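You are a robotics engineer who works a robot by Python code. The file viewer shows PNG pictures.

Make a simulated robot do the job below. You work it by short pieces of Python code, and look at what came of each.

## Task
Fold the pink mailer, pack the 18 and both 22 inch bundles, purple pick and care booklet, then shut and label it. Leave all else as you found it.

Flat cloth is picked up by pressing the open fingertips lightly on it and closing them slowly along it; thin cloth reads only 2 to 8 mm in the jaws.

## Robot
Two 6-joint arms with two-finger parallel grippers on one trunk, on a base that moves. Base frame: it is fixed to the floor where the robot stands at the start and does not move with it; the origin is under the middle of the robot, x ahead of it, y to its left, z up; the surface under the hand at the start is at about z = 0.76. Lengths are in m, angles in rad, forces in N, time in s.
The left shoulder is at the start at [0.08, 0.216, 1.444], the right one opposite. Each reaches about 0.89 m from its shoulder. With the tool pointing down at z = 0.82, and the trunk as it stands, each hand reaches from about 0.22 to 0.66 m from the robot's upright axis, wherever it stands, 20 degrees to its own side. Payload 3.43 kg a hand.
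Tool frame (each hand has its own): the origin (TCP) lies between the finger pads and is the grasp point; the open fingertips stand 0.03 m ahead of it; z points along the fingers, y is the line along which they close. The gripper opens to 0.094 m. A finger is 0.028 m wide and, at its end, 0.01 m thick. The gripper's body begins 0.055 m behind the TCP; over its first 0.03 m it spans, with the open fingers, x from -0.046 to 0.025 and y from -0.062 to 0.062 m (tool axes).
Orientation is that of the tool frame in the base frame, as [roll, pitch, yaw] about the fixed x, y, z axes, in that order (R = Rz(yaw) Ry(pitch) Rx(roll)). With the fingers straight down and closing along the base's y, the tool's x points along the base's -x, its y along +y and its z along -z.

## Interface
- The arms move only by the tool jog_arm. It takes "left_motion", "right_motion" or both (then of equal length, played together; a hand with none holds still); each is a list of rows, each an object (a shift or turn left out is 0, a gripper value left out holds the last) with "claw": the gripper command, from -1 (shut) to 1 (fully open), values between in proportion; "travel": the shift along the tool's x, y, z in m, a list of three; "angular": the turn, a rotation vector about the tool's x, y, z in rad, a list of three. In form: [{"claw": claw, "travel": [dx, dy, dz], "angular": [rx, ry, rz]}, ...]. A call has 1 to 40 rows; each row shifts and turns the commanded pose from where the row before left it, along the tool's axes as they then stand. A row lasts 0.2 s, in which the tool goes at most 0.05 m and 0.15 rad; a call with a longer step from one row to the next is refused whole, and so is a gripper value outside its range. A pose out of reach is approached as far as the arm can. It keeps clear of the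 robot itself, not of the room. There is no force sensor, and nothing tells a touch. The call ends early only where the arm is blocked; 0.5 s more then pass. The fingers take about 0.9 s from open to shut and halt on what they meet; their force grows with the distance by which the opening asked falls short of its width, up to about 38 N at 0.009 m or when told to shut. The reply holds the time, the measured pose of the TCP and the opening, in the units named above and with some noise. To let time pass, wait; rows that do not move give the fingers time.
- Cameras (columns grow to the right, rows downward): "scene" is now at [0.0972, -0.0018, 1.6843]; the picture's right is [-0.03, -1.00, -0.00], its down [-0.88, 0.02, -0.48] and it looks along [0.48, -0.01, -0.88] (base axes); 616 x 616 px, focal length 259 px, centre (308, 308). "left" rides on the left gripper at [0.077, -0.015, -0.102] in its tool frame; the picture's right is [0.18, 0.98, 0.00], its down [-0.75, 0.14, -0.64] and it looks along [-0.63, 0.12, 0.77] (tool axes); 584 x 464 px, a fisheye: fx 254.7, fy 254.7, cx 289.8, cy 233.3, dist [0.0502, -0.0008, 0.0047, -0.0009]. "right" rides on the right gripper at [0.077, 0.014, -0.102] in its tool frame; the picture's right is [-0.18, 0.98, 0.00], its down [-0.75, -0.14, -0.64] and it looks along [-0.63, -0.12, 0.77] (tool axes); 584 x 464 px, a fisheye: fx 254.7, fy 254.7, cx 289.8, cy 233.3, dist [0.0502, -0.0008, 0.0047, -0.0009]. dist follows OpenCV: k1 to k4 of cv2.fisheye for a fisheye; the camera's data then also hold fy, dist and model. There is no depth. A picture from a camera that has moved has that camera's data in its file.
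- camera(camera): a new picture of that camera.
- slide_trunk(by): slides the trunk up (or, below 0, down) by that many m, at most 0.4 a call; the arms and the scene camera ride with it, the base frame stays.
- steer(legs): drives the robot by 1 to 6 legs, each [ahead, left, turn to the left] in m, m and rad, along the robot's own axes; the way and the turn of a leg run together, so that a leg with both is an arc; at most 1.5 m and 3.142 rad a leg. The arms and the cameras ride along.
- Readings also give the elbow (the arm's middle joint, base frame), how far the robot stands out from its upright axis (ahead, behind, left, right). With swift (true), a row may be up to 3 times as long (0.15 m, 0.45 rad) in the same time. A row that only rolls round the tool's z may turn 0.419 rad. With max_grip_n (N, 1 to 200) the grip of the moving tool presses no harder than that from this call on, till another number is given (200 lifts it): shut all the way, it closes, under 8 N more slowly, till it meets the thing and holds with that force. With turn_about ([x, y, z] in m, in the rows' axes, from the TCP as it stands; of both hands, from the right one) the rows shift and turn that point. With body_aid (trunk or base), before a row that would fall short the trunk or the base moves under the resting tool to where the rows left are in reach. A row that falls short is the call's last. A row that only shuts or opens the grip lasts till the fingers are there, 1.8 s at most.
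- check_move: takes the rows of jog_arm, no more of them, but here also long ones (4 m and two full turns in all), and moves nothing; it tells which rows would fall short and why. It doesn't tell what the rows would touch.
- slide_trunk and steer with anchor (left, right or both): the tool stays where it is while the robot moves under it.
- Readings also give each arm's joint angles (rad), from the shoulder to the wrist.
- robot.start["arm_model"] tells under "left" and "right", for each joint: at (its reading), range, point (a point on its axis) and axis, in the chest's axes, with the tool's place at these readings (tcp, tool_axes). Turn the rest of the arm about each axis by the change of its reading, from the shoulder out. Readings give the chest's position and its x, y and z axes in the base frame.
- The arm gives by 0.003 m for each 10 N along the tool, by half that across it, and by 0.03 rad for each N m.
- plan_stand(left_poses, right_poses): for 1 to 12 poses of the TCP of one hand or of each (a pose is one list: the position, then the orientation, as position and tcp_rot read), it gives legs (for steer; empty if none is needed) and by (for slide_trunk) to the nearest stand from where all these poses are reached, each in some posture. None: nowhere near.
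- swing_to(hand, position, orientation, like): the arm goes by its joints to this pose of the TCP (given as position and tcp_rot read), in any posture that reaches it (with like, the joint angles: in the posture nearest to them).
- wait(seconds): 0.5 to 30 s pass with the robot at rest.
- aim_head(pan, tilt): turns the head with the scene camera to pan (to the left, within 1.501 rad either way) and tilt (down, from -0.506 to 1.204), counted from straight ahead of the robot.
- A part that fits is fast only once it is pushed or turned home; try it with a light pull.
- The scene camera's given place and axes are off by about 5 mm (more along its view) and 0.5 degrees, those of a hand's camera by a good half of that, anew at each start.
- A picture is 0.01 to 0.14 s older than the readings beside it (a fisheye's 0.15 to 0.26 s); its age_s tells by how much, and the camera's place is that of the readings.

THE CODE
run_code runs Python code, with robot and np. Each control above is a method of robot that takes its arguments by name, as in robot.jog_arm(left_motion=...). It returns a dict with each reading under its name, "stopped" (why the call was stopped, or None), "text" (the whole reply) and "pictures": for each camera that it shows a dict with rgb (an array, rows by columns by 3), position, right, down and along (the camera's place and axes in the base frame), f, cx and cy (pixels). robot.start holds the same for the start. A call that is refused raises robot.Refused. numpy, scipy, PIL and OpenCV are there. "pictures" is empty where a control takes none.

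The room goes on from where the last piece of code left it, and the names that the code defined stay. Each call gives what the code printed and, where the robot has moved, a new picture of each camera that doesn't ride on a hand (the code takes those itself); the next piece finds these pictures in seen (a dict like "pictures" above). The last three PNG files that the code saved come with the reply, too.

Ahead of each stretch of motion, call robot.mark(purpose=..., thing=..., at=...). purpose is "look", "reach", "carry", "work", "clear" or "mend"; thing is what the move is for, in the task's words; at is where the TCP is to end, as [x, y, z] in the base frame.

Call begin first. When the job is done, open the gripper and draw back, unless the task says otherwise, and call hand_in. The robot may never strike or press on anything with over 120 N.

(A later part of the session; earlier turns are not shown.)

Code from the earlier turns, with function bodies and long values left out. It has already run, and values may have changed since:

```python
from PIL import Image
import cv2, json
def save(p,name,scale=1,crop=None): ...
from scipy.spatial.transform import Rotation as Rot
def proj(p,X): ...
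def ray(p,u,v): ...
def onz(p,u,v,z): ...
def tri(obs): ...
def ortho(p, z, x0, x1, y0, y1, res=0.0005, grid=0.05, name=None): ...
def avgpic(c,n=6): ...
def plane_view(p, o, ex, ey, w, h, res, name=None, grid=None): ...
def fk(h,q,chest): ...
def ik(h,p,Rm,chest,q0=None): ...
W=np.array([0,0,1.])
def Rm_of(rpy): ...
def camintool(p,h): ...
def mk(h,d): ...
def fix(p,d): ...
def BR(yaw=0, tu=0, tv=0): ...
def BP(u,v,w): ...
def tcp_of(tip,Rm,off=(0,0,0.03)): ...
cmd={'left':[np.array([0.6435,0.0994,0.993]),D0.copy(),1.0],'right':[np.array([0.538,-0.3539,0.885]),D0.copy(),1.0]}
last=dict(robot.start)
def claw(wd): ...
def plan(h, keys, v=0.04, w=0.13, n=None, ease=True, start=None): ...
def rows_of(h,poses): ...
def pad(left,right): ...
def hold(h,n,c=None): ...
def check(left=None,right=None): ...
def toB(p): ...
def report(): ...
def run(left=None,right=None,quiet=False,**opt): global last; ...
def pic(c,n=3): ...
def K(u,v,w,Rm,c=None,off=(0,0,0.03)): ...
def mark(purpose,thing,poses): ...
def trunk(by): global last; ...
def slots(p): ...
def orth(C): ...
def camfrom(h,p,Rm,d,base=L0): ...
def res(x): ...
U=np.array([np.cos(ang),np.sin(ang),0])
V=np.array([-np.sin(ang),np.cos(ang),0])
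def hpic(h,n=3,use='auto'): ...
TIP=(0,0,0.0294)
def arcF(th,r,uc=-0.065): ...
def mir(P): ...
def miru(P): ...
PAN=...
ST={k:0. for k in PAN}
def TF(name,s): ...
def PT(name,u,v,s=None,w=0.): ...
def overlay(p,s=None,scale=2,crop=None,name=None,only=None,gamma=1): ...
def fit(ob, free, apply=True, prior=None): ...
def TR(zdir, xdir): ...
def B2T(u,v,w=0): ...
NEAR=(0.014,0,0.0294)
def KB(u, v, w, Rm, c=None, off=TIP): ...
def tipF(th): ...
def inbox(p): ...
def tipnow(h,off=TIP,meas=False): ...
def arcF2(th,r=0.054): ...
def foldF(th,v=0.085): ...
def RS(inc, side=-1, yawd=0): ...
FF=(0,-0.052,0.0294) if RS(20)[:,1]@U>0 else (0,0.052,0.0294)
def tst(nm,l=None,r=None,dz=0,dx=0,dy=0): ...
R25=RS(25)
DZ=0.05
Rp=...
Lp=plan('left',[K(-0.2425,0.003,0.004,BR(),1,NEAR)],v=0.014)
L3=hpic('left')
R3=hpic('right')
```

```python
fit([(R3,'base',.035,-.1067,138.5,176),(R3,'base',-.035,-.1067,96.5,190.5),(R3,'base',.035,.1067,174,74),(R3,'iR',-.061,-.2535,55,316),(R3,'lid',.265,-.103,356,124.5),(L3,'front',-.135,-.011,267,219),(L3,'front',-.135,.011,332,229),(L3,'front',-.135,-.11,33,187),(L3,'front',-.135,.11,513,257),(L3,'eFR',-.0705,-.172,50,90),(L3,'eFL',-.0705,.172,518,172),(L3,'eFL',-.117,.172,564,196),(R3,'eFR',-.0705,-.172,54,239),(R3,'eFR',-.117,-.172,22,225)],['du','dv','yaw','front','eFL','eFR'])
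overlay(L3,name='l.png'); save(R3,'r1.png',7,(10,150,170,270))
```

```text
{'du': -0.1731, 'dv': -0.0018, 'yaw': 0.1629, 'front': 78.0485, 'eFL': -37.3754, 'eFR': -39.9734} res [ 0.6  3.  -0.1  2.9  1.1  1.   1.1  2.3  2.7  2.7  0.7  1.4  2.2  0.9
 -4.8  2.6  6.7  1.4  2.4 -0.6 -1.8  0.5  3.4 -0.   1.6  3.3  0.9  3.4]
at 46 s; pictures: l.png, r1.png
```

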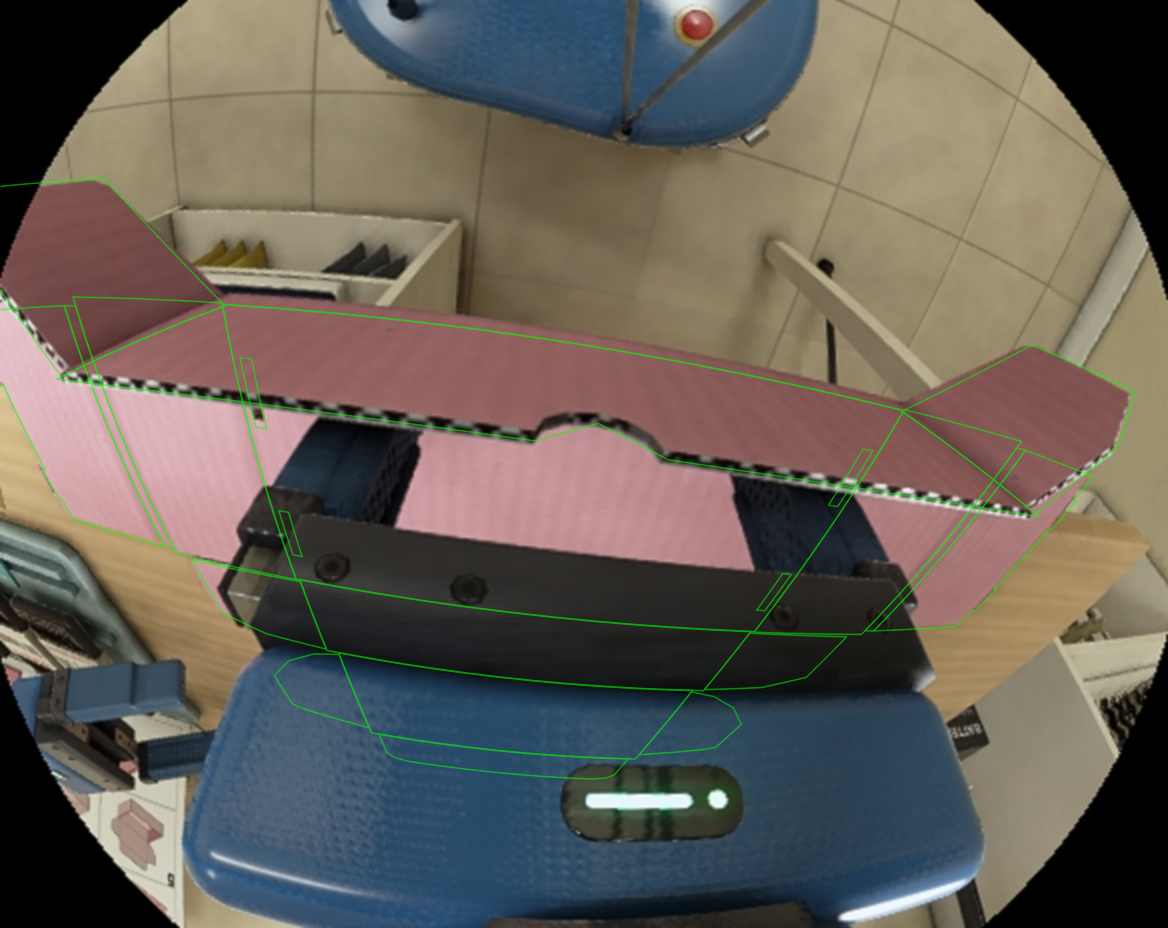

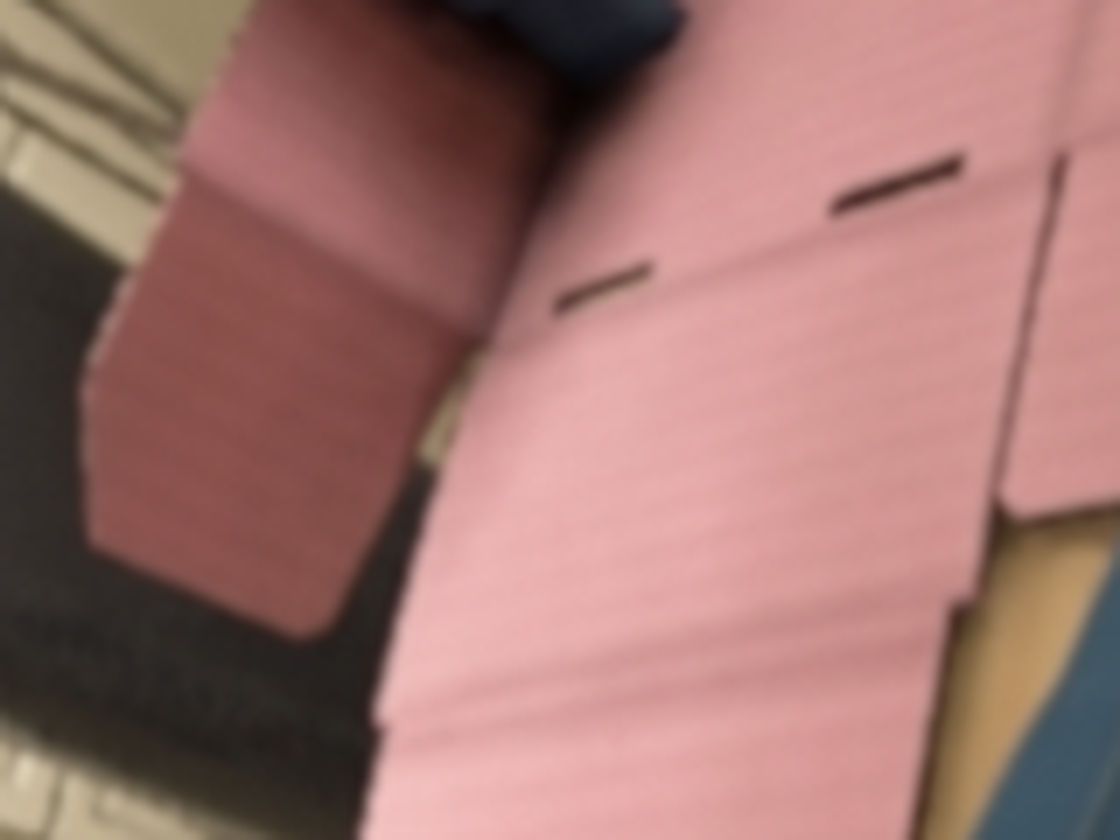

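```python
FU=-0.196
def see(al,d=0.0455,h=0.0022,v=0.003):
    a=np.radians(al); return K(FU-d*np.cos(a)-h*np.sin(a),v,-0.001-d*np.sin(a)+h*np.cos(a),BR(tu=-(al+min(3,al*0.6+1))),1,NEAR)
Lp=[see(a) for a in (1,4,8,12,16,20,23.5,26,27)]
mark('work','pink mailer',Lp)
run(Lp)
L3=hpic('left'); R3=hpic('right'); save(L3,'l.png',2); save(R3,'r.png',2)
```

```text
left tip(box) [-0.2238  0.0031 -0.0155] meas-cmd [ 0.0013  0.0002 -0.0023] rot err [-0.1  0.   0.1] w 0.0921 q [-1.03 -0.49  0.    2.03 -0.49 -1.34  1.22]
right tip(box) [ 0.027  -0.1936  0.0392] meas-cmd [-0.0001  0.0009 -0.0011] rot err [-0.2 -0.  -0.2] w 0.0937 q [ 0.16  0.58  0.    0.61  1.06 -1.65  1.11]
chest [0.0005, 0.0005, 1.3337] t 48.5
at 48 s; pictures: scene, l.png, r.png
```

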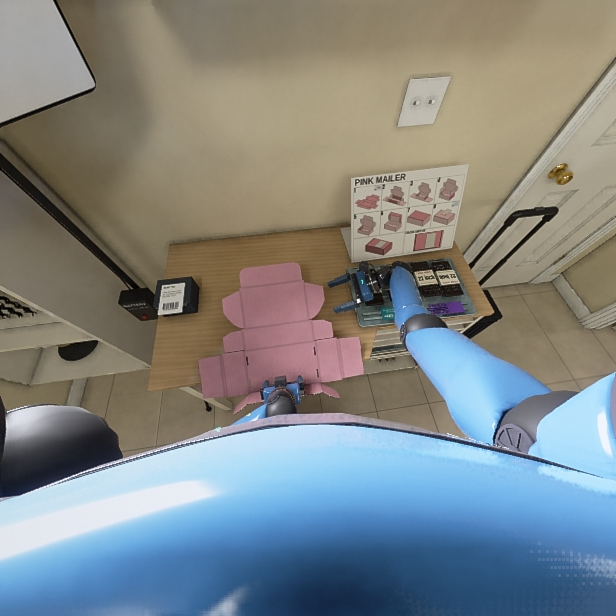

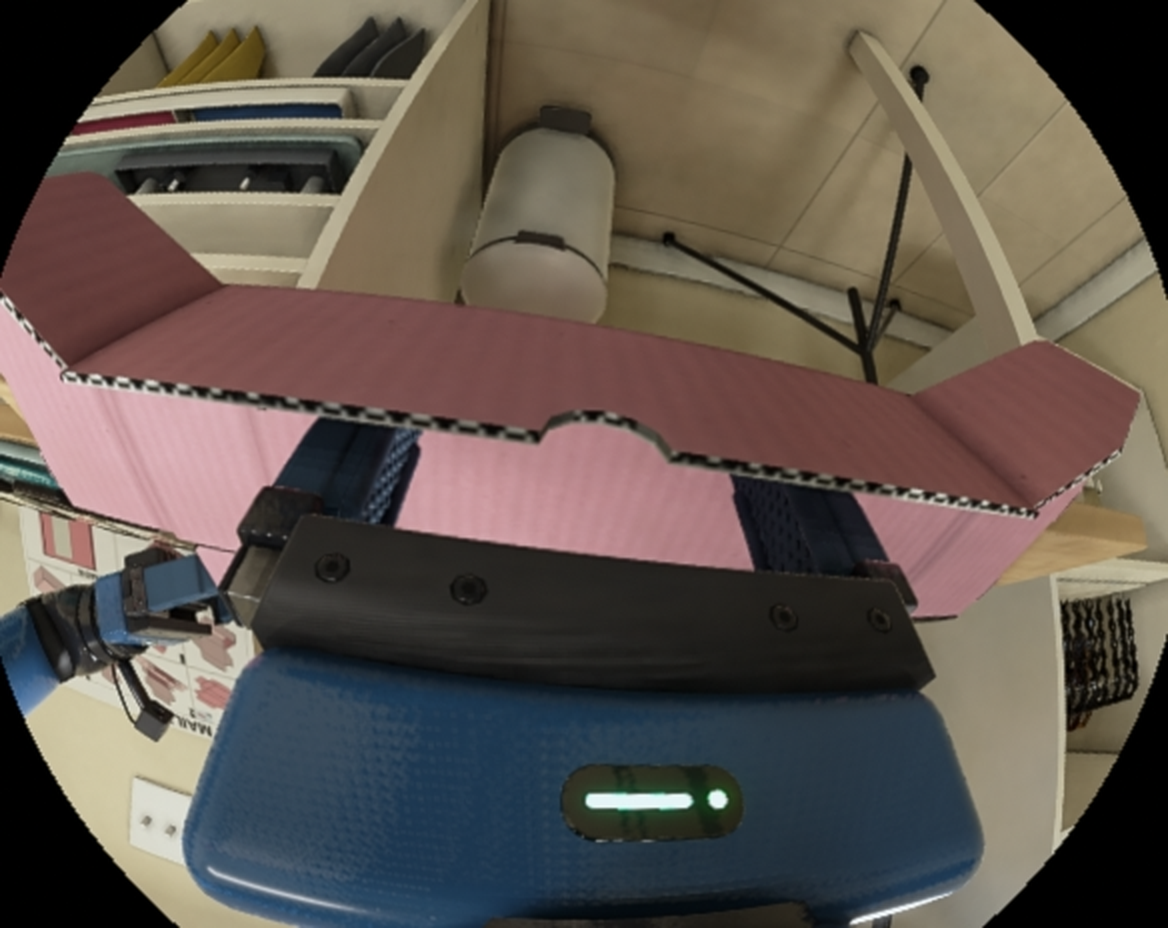

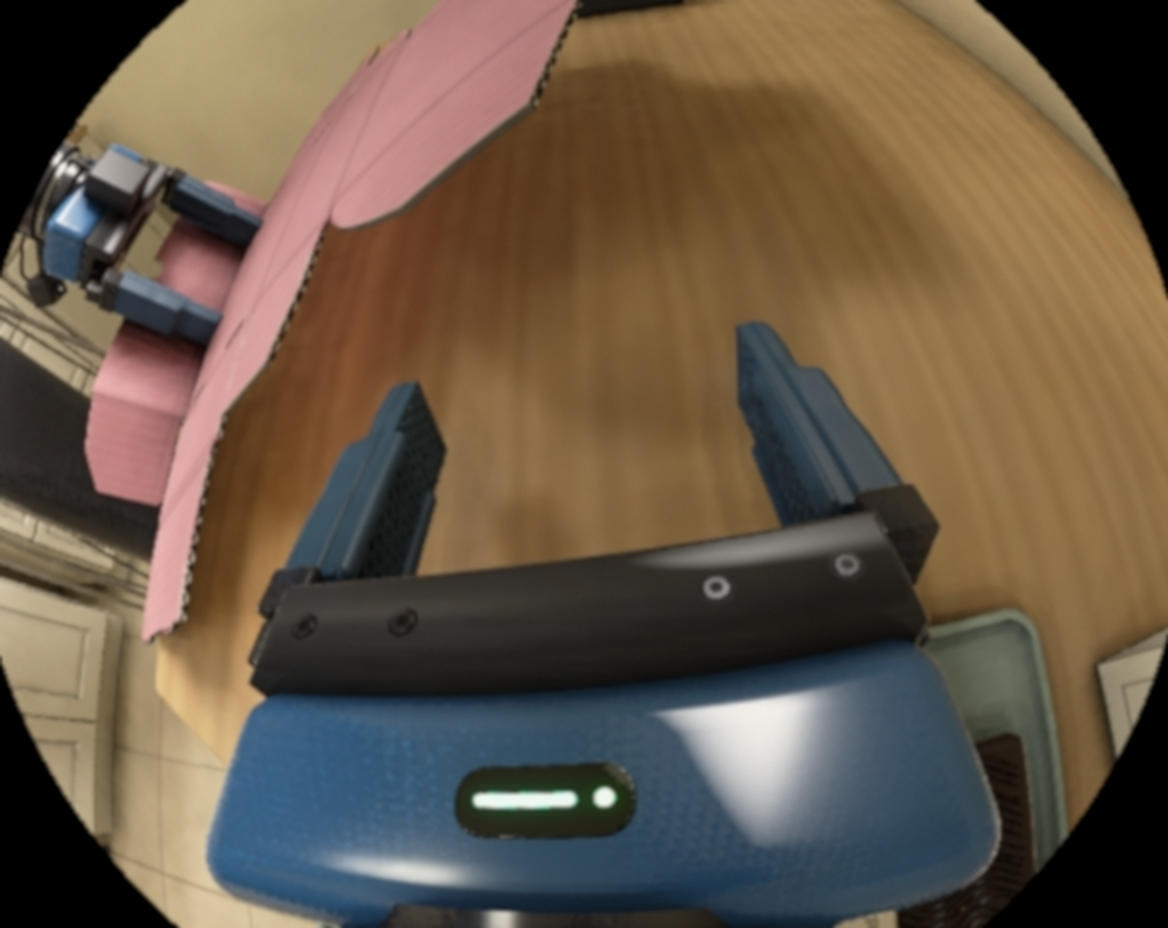

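```python
ST.update(pitch=-27,dw=0.01)
fit([(R3,'wR',.236,-.16,267,53),(R3,'wR',.189,-.16,205,102),(R3,'iR',-.061,-.2535,73,320),(R3,'iR',.061,-.2535,92,311),(R3,'base',.035,-.1067,117,166),(L3,'front',-.135,-.011,271,219),(L3,'front',-.135,.011,336,229),(L3,'front',-.135,-.11,33,187),(L3,'front',-.135,.11,516,256)],['du','dv','yaw','pitch','dw','front'])
overlay(R3,name='r.png')
for k,u,v in [('back',.0675,-.11),('back',.135,-.11),('eBR',.117,-.172),('eBR',.07,-.172),('wR',.189,-.16),('lid',.265,-.1),('oR',.068,-.18)]: print(k,u,v,np.round(toB(PT(k,u,v)),3))
```

```text
{'du': -0.1767, 'dv': 0.0, 'yaw': -0.0579, 'pitch': -27.5398, 'dw': 0.0045, 'front': 79.0474} res [ 0.8 -3.9 -2.6  3.6  2.   0.4  5.1 -0.   5.3  2.5 -0.   0.1  0.3 -0.1
 -1.8 -0.3  2.5  2.7]
back 0.0675 -0.11 [-0.117 -0.11   0.036]
back 0.135 -0.11 [-0.057 -0.11   0.067]
eBR 0.117 -0.172 [-0.073 -0.172  0.058]
eBR 0.07 -0.172 [-0.115 -0.172  0.037]
wR 0.189 -0.16 [-0.009 -0.16   0.092]
lid 0.265 -0.1 [ 0.058 -0.1    0.127]
oR 0.068 -0.18 [-0.117 -0.18   0.036]
at 48 s; pictures: r.png
```

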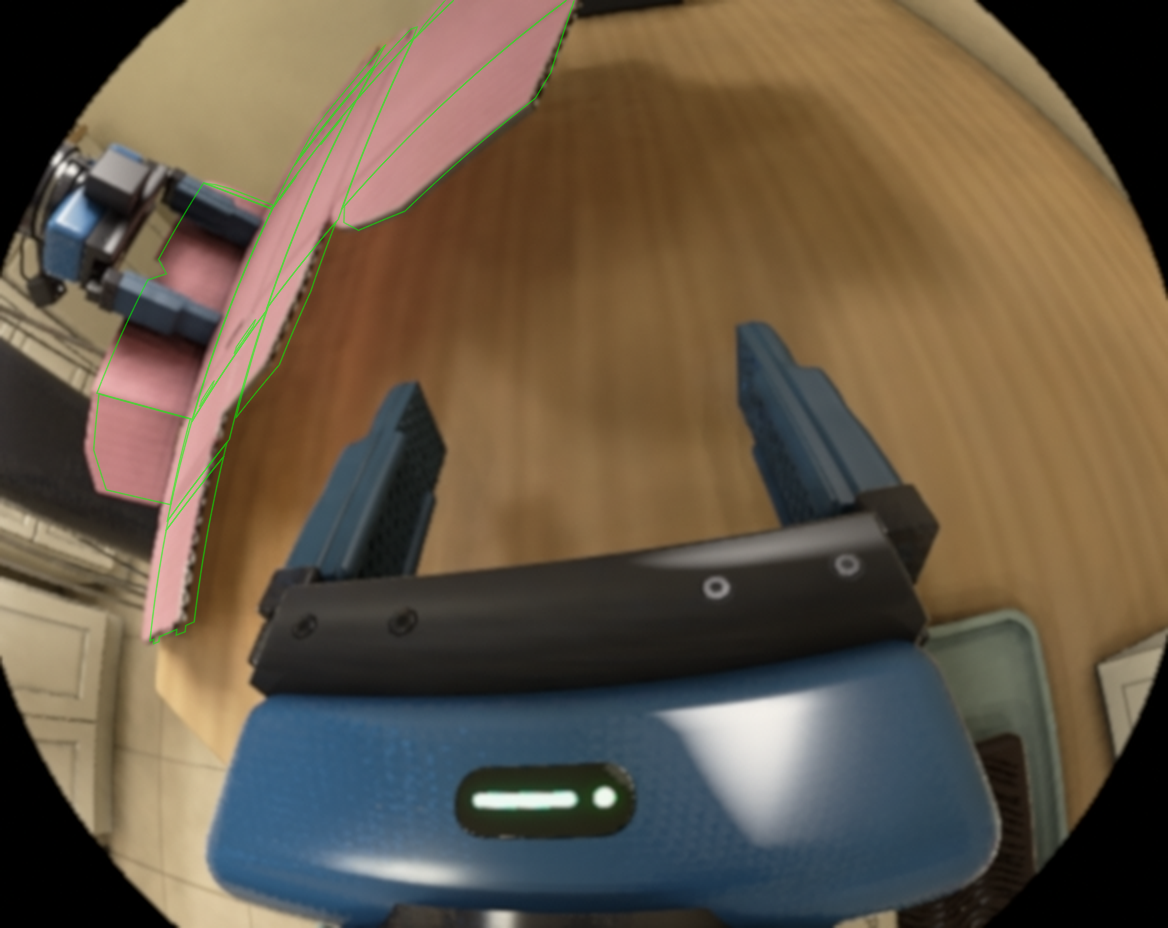

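```python
Rp=plan('right',[K(-0.032,-0.15,0.03,R25,1,FF),K(-0.034,-0.097,0.028,R25,1,FF)],v=0.022)
mark('reach','pink mailer back wall',Rp)
run(right=Rp,quiet=True)
Lp=[see(25),see(21),see(16.5,v=0.0),K(-0.205,-0.012,0.008,BR(tu=-13),1,TIP),K(-0.178,-0.026,0.012,BR(tu=-6),1,TIP),K(-0.171,-0.029,0.005,BR(tu=-1),1,TIP),K(-0.171,-0.029,-0.001,BR(),1,TIP),K(-0.171,-0.029,-0.005,BR(),1,TIP)]
print(check(Lp))
mark('work','pink mailer back wall',Lp)
run(Lp)
L3=hpic('left'); R3=hpic('right'); ST.update(pitch=0,dw=0,back=35); overlay(L3,name='l.png'); overlay(R3,name='r.png')
```

```text
every row is in reach
left tip(box) [-0.1695 -0.0281  0.0028] meas-cmd [0.0014 0.001  0.0084] rot err [-0.  -0.1  0.5] w 0.092 q [-0.55 -0.12  0.    1.89  0.   -1.77  0.68]
right tip(box) [ 0.0166 -0.0957  0.0243] meas-cmd [-0.0016  0.0009 -0.0033] rot err [-0.2 -0.6 -0. ] w 0.0937 q [-0.03  0.48  0.    0.75  1.13 -1.5   1.21]
chest [-0.0017, 0.0004, 1.334] t 52.3
at 52 s; pictures: scene, l.png, r.png
```

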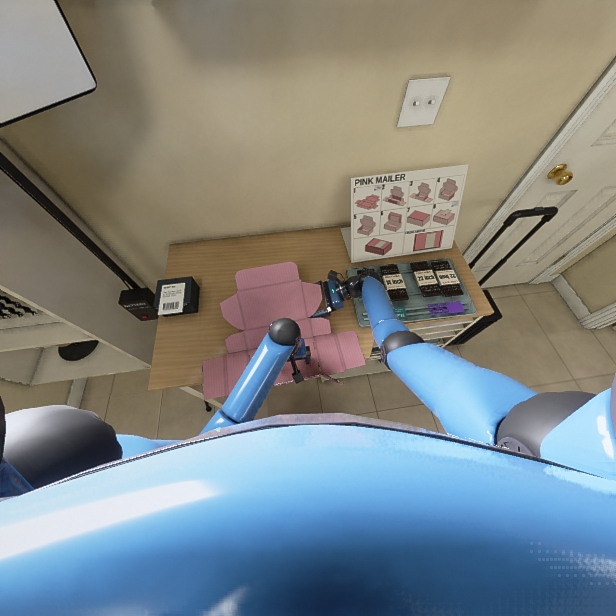

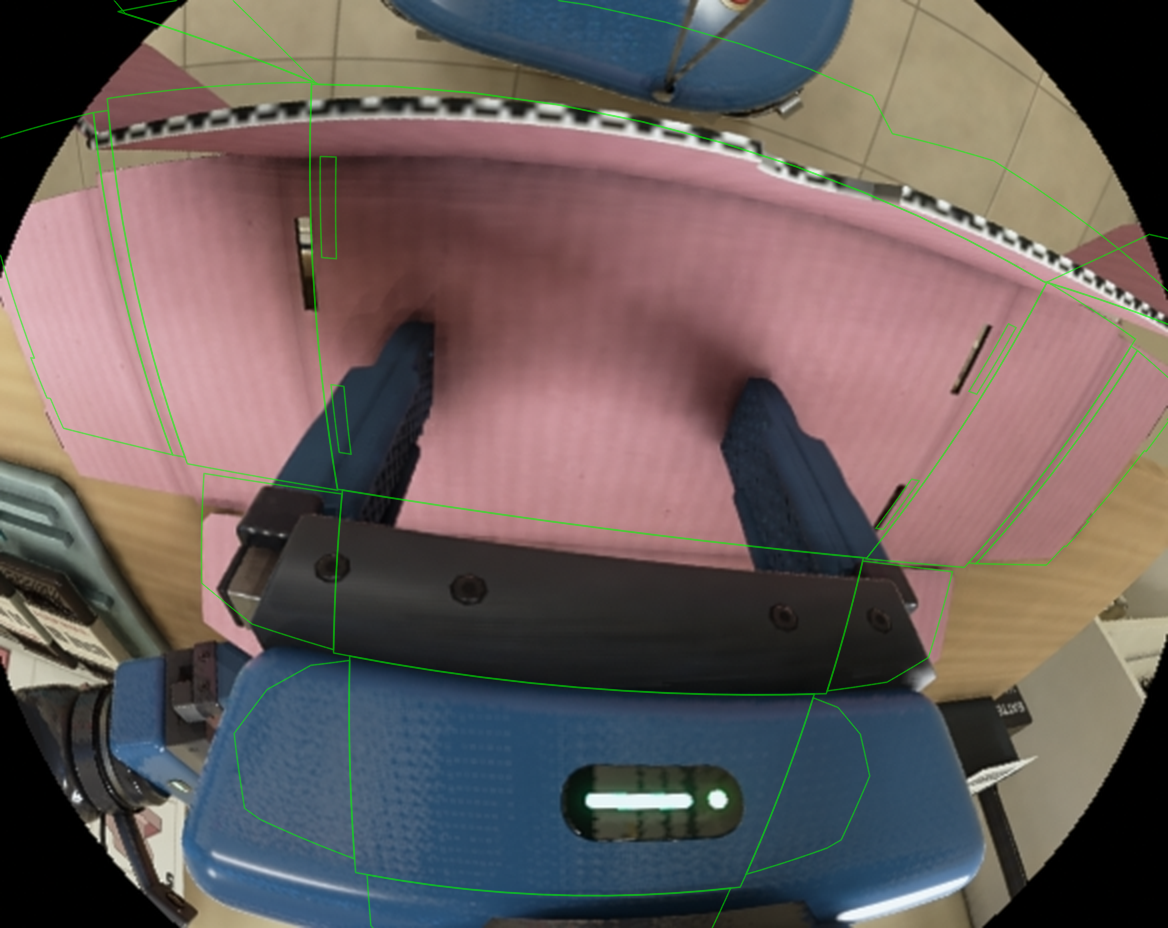

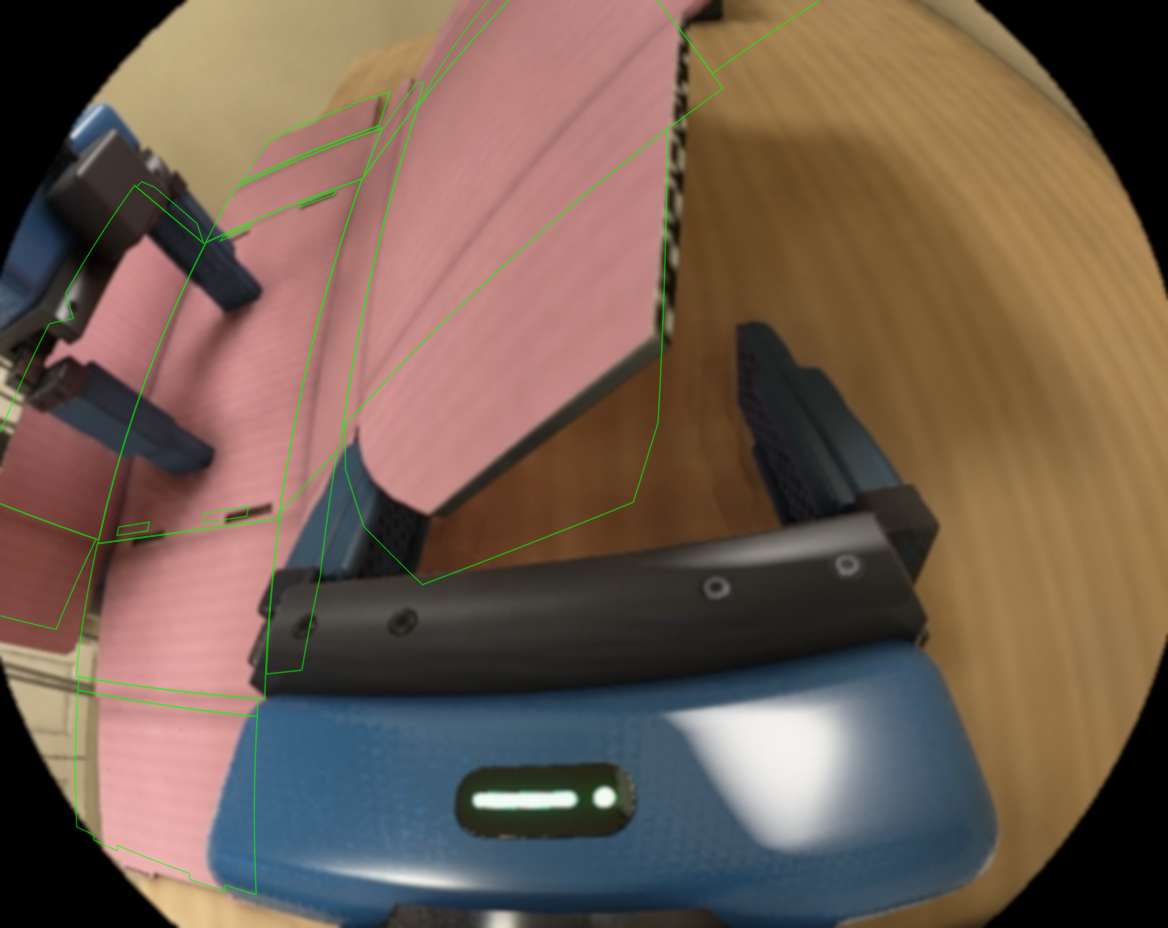

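```python
ST.update(wR=20,roll=0)
fit([(L3,'base',-.035,-.1067,152.5,132),(L3,'base',-.035,.1067,485.5,179.5),(L3,'base',.021,.1067,451,243),(L3,'iR',.061,-.2535,39.5,236.5),(R3,'base',.035,-.1067,124,256.5),(R3,'base',-.035,-.1067,74,268.5),(R3,'base',.035,.1067,159,100),(R3,'wR',.236,-.16,328.5,167.5),(R3,'wR',.189,-.16,215,257.5),(R3,'lid',.135,-.103,178.5,214),(R3,'lid',.265,-.103,343,8)],['du','dv','yaw','back','wR','lid'])
overlay(L3,name='l.png'); overlay(R3,name='r.png')
print(inbox(tipnow('left')),inbox(tipnow('right',FF)))
```

```text
{'du': -0.1718, 'dv': -0.0043, 'yaw': 3.9876, 'back': 38.9693, 'wR': 5.5962, 'lid': 0.8414} res [  1.5  -6.3   6.3  -5.1   5.7  -6.1   1.7  -3.   -1.9   1.1  -1.9   1.3
  -2.5   1.1  -2.7   4.3  -0.4   2.    3.2 -12.4  14.8 -12.6]
[-0.00087904 -0.02469642 -0.005     ] [ 0.1310605  -0.10205893  0.028     ]
at 52 s; pictures: l.png, r.png
```

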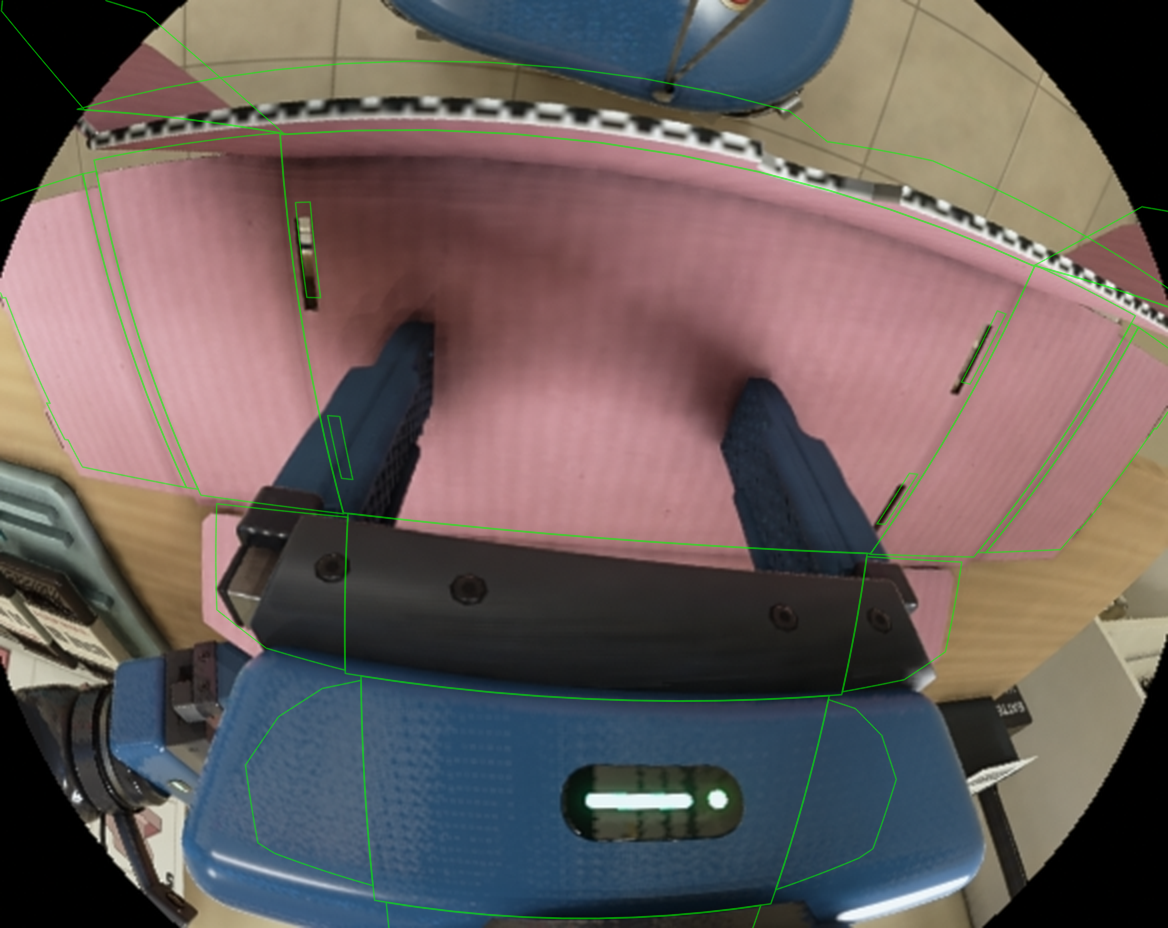

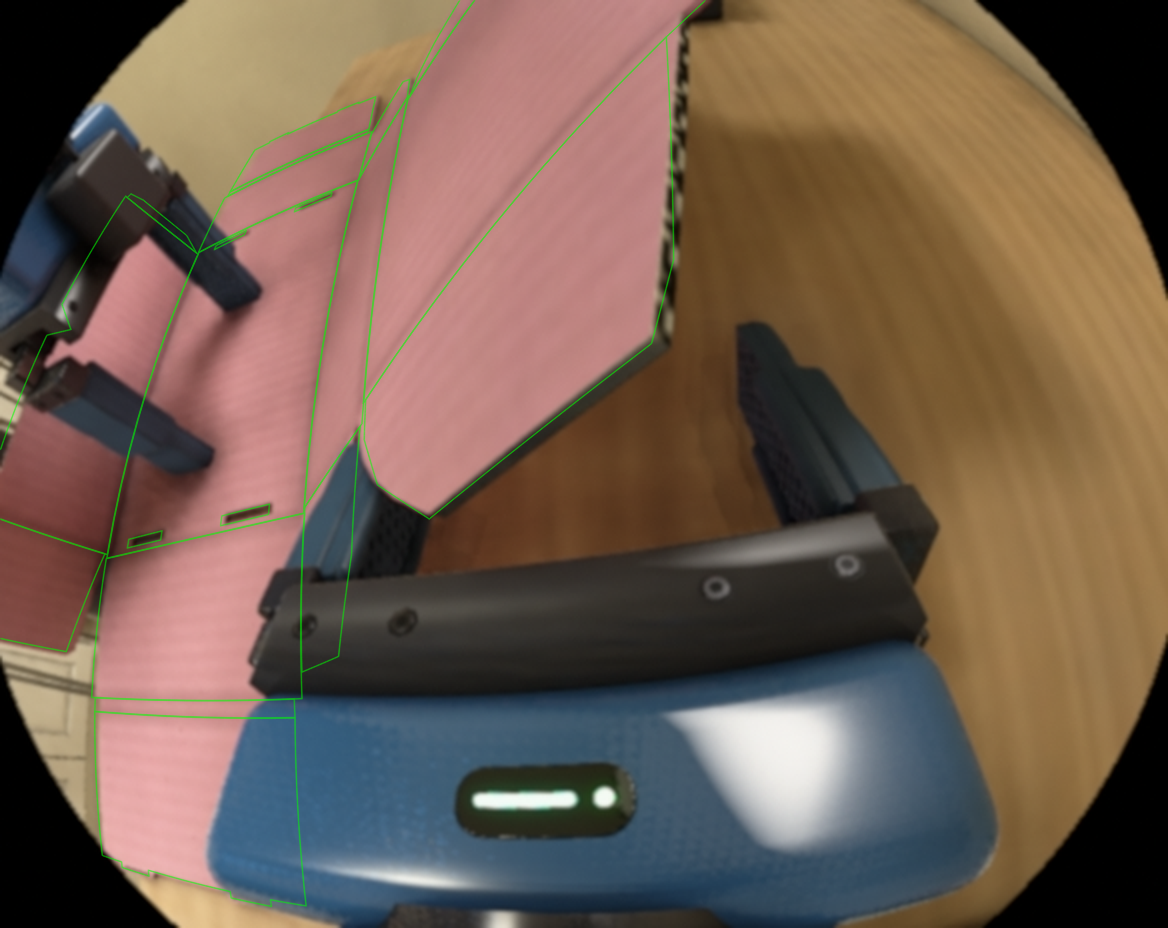

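```python
def hand_boxes(wd):
    g=wd/2; B=[]
    for s in (1,-1):
        B.append(((-.014,.014),sorted((s*g,s*(g+.0105))),(.008,.0295)))
        B.append(((-.015,.015),sorted((s*g,s*(g+.014))),(-.055,.008)))
    B.append(((-.046,.025),(-.056,.056),(-.11,-.055)))
    return B
def draw_hand(im,p,h,scale=2,crop=None,pose=None):
    x0,y0=crop[:2] if crop else (0,0)
    t,Rm,wd=pose or (np.array(last[h+'_position']),Rm_of(last[h+'_tcp_rot']),last[h+'_width'])
    for bx in hand_boxes(wd):
        C=np.array([[x,y,z] for x in bx[0] for y in bx[1] for z in bx[2]])@Rm.T+t
        for i in range(8):
            for j in (1,2,4):
                if not i&j:
                    uv=(proj(p,np.linspace(C[i],C[i|j],6))-[x0,y0])*scale-.5
                    cv2.polylines(im,[np.clip(uv*16,-1e6,1e6).astype(np.int32)],False,(255,255,0),1,cv2.LINE_AA,4)
    return im
def show(p,name,h=None,scale=2,crop=None,only=None,gamma=1):
    im=overlay(p,scale=scale,crop=crop,only=only,gamma=gamma)
    for hh in (h or '').split(): im=draw_hand(im,p,hh,scale,crop)
    Image.fromarray(im).save(name)
fit([(R3,'base',.035,-.1067,124,256.5),(R3,'base',-.035,-.1067,74,268.5),(R3,'base',.035,.1067,159,100)],['du','dv','yaw'])
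fit([(L3,'base',-.035,-.1067,152.5,132),(L3,'base',-.035,.1067,485.5,179.5),(L3,'base',.021,.1067,451,243),(L3,'iR',.061,-.2535,39.5,236.5)],['du','dv','yaw'])
show(R3,'r.png','left',4,(0,40,260,330)); show(L3,'l.png','right')
```

```text
{'du': -0.1688, 'dv': -0.0034, 'yaw': 3.6134} res [ 0.2  0.  -0.4  0.  -0.  -0.1]
{'du': -0.167, 'dv': -0.0064, 'yaw': 3.5509} res [-1.   0.3  0.7  1.2  0.  -1.1  1.1 -1. ]
at 52 s; pictures: r.png, l.png
```

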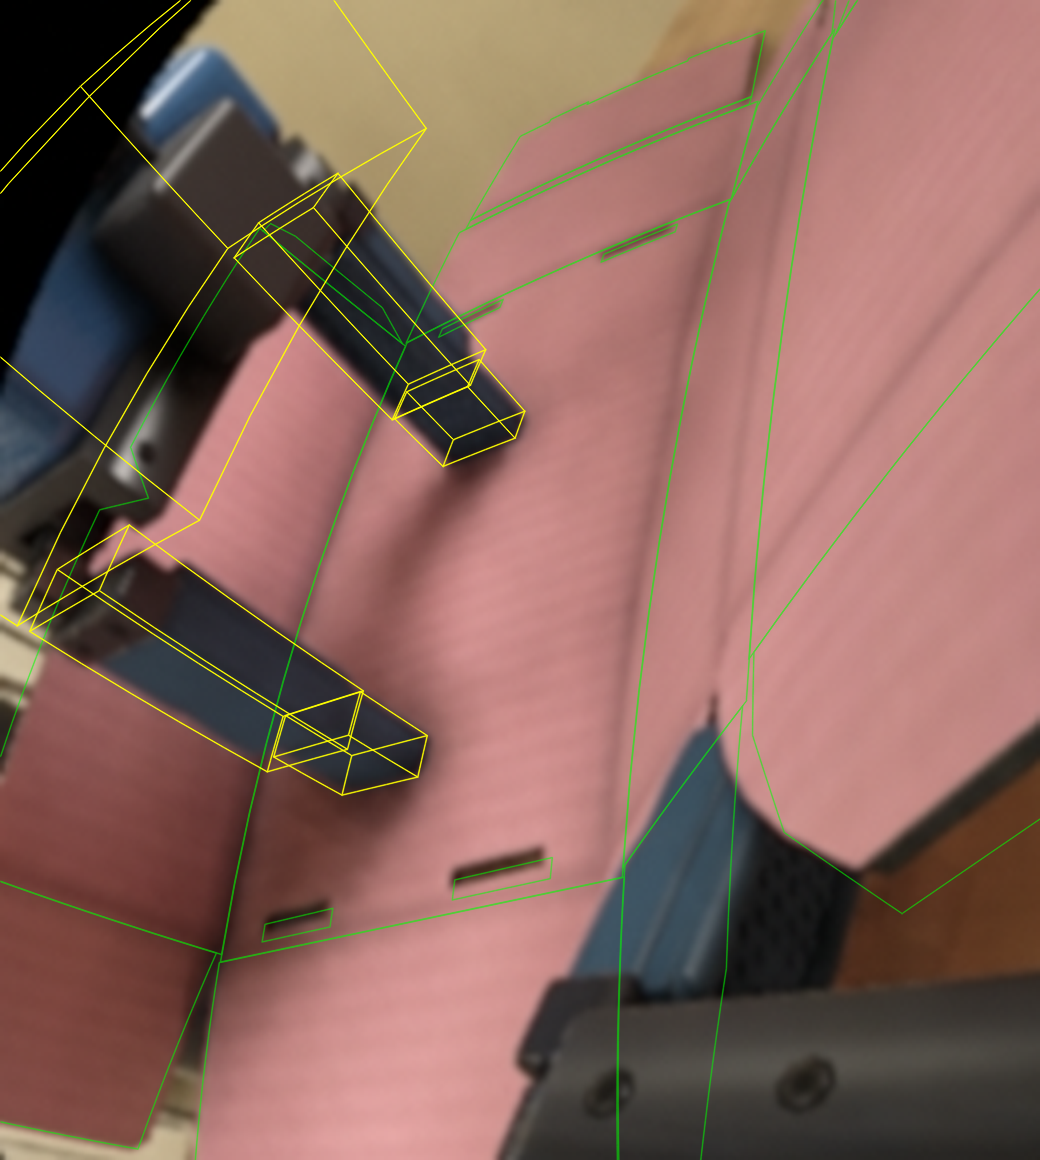

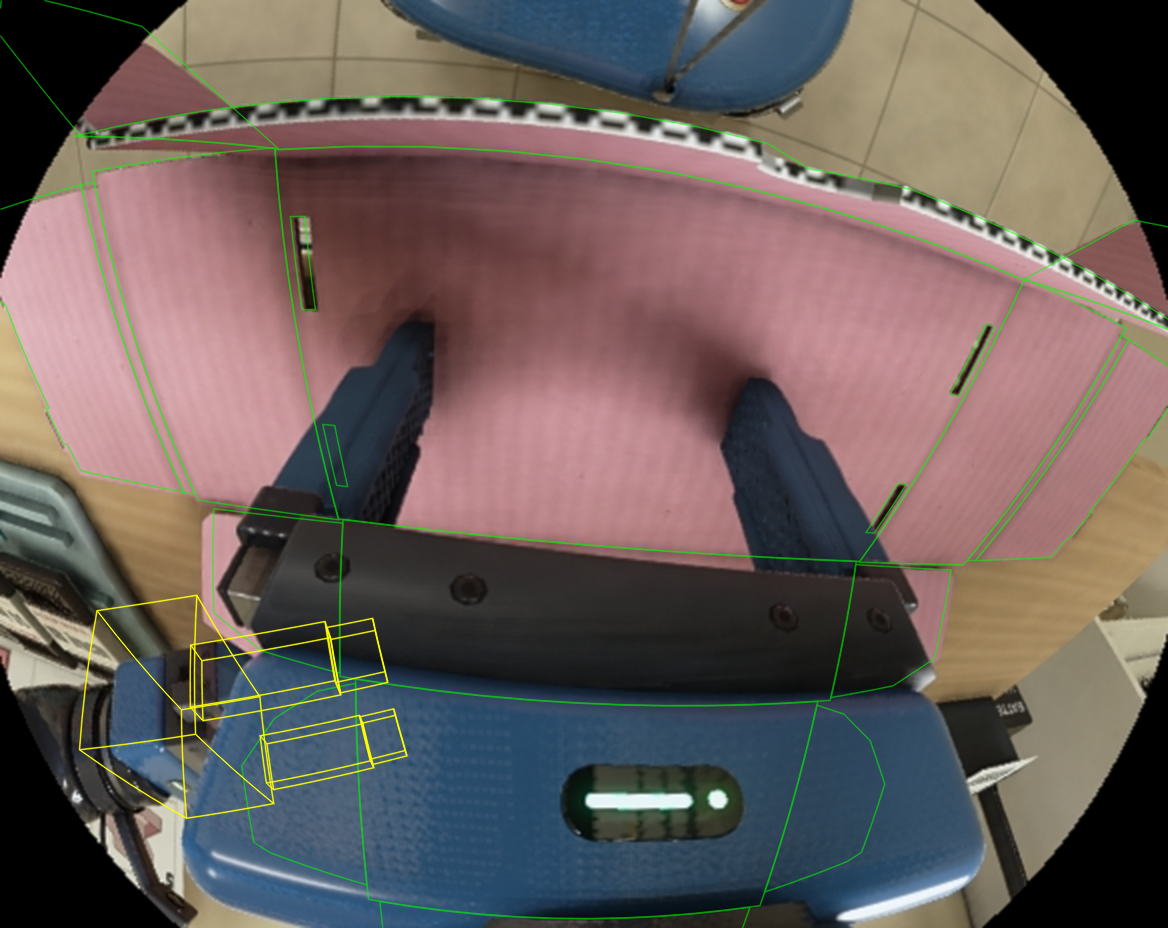

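```python
HD=0.0018
def TF(name,s):
    par,hp,ax,_=PAN[name]
    if par is None:
        return np.stack([U,V,W],1)@Rot.from_euler('zyx',[s['yaw'],s.get('pitch',0),s.get('roll',0)],degrees=True).as_matrix(),BP(s['du'],s['dv'],s['dw'])
    Rp_,tp=TF(par,s); Rh=Rot.from_rotvec(np.r_[ax,0]*np.radians(s[name])).as_matrix(); p=np.r_[hp,-HD]
    return Rp_@Rh,Rp_@(p-Rh@p)+tp
ST.update(du=-0.168,dv=-0.005,yaw=3.6,back=42,front=79,eFL=-35,eFR=-35)
def foldB(th,r=None,v=-0.09):
    t=np.radians(th)
    if th<=90:
        r=r or 0.09; return KB(0.0675+r*np.cos(t)+0.006,v,-0.002+r*np.sin(t)-0.02,R25,1,FF)
    r=r or 0.056; return KB(0.0675+r*np.cos(t)+0.0055,v,-0.002+r*np.sin(t)+0.0127,R25,1,FF)
Rp=[foldB(45,0.077,-0.101),foldB(50,0.081,-0.099),foldB(58,0.085,-0.097),foldB(67,0.088,-0.094),foldB(76,0.09,-0.091),foldB(84,0.09,-0.089),foldB(89,0.09,-0.088),foldB(90,0.09,-0.088)]
print(check(None,Rp))
mark('work','pink mailer back wall',Rp)
run(right=Rp)
L3=hpic('left'); R3=hpic('right'); ST.update(back=90); show(L3,'l.png'); show(R3,'r.png')
```

```text
every row is in reach
left tip(box) [-0.1696 -0.0284  0.0072] meas-cmd [0.001  0.0006 0.0128] rot err [ 0.  -0.9  1.2] w 0.092 q [-0.55 -0.13  0.    1.92 -0.01 -1.78  0.69]
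right tip(box) [-0.0367 -0.0904  0.0656] meas-cmd [ 0.001  -0.006  -0.0022] rot err [ 0.4 -1.3  1.7] w 0.0937 q [-0.04  0.28  0.    1.18  1.12 -1.68  1.38]
chest [-0.0008, -0.0007, 1.3338] t 54.1
at 54 s; pictures: scene, l.png, r.png
```

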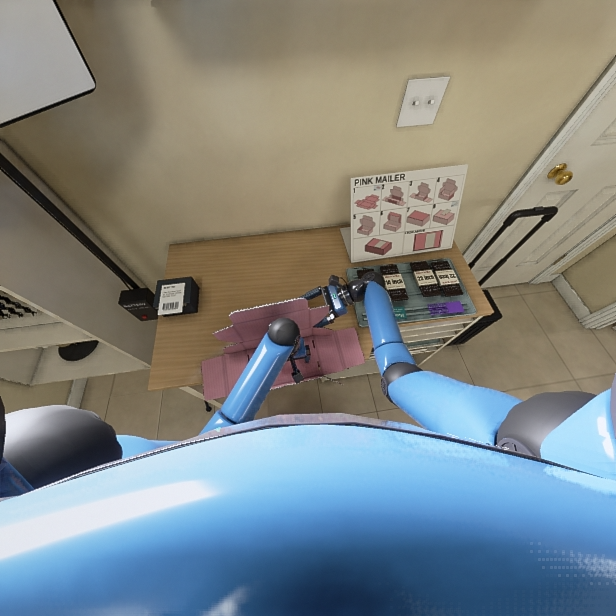

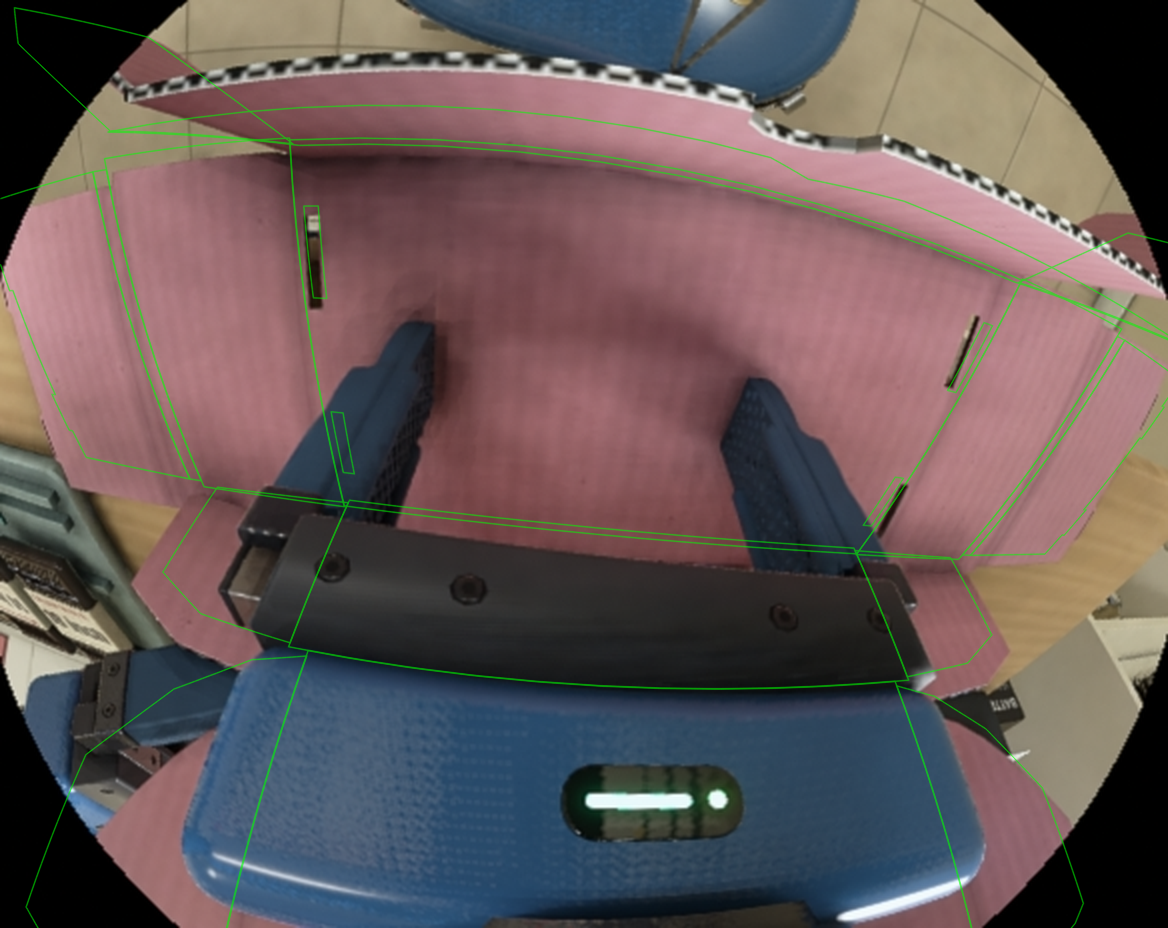

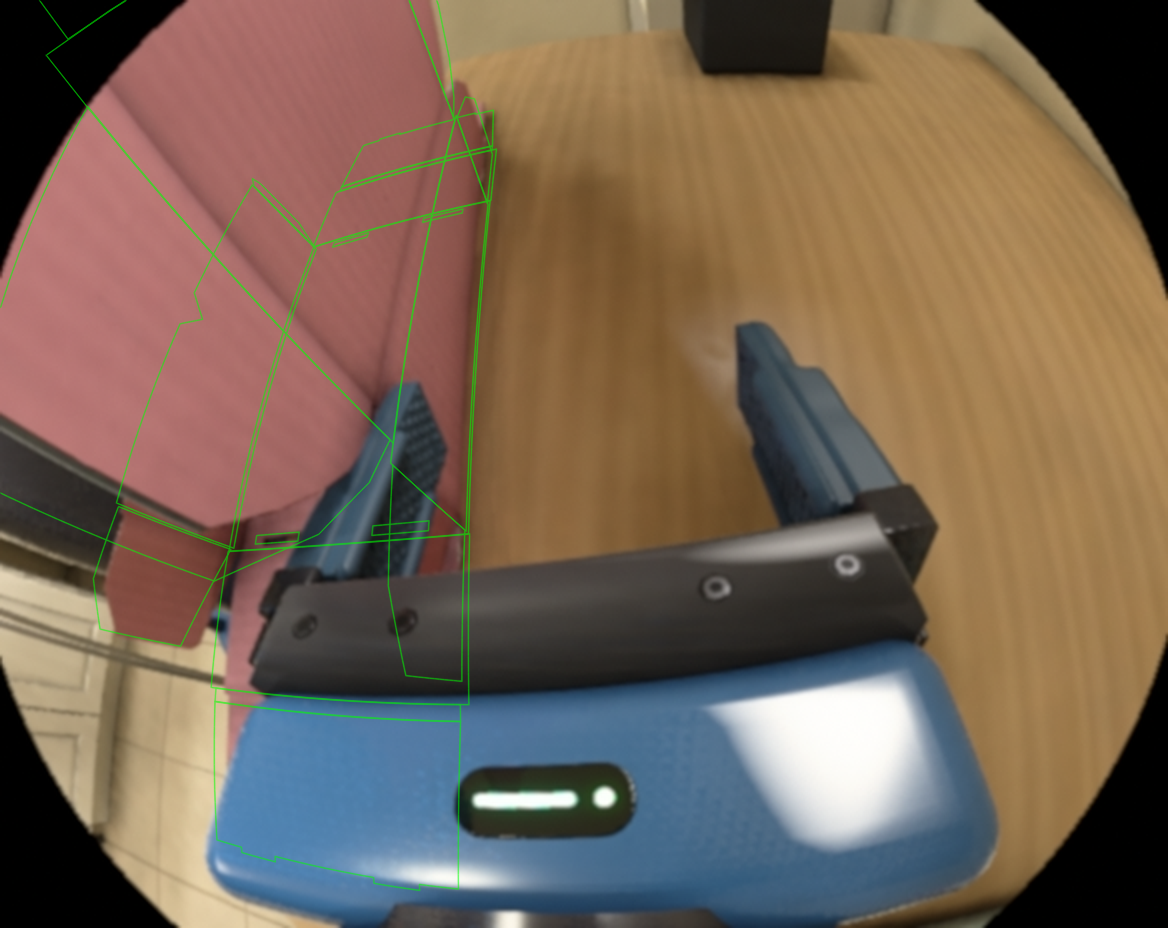

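```python
R25y=RS(25,yawd=-13)
def foldB(th,r=0.052,v=-0.094):
    t=np.radians(th); return KB(0.0675+r*np.cos(t)+0.0055,v,-0.002+r*np.sin(t)+0.0127,R25y,1,FF)
Rp=plan('right',[KB(0.077,-0.096,0.062,RS(25,yawd=-5),1,FF),foldB(88,0.05,-0.097)],n=5)
print(check(None,Rp))
mark('mend','pink mailer back wall',Rp)
run(right=Rp)
L3=hpic('left'); R3=hpic('right'); ST.update(back=88); show(L3,'l.png'); show(R3,'r.png')
```

```text
every row is in reach
left tip(box) [-0.1691 -0.0286  0.0034] meas-cmd [0.0014 0.0005 0.009 ] rot err [ 0.1 -0.8  1. ] w 0.092 q [-0.55 -0.12  0.    1.9  -0.01 -1.77  0.69]
right tip(box) [-0.0383 -0.0803  0.0584] meas-cmd [-0.001   0.0013 -0.002 ] rot err [ 0.3 -0.8 -0.5] w 0.0937 q [-0.07  0.43  0.    0.94  1.07 -1.76  1.23]
chest [-0.0012, -0.0004, 1.3341] t 55.6
at 56 s; pictures: scene, l.png, r.png
```

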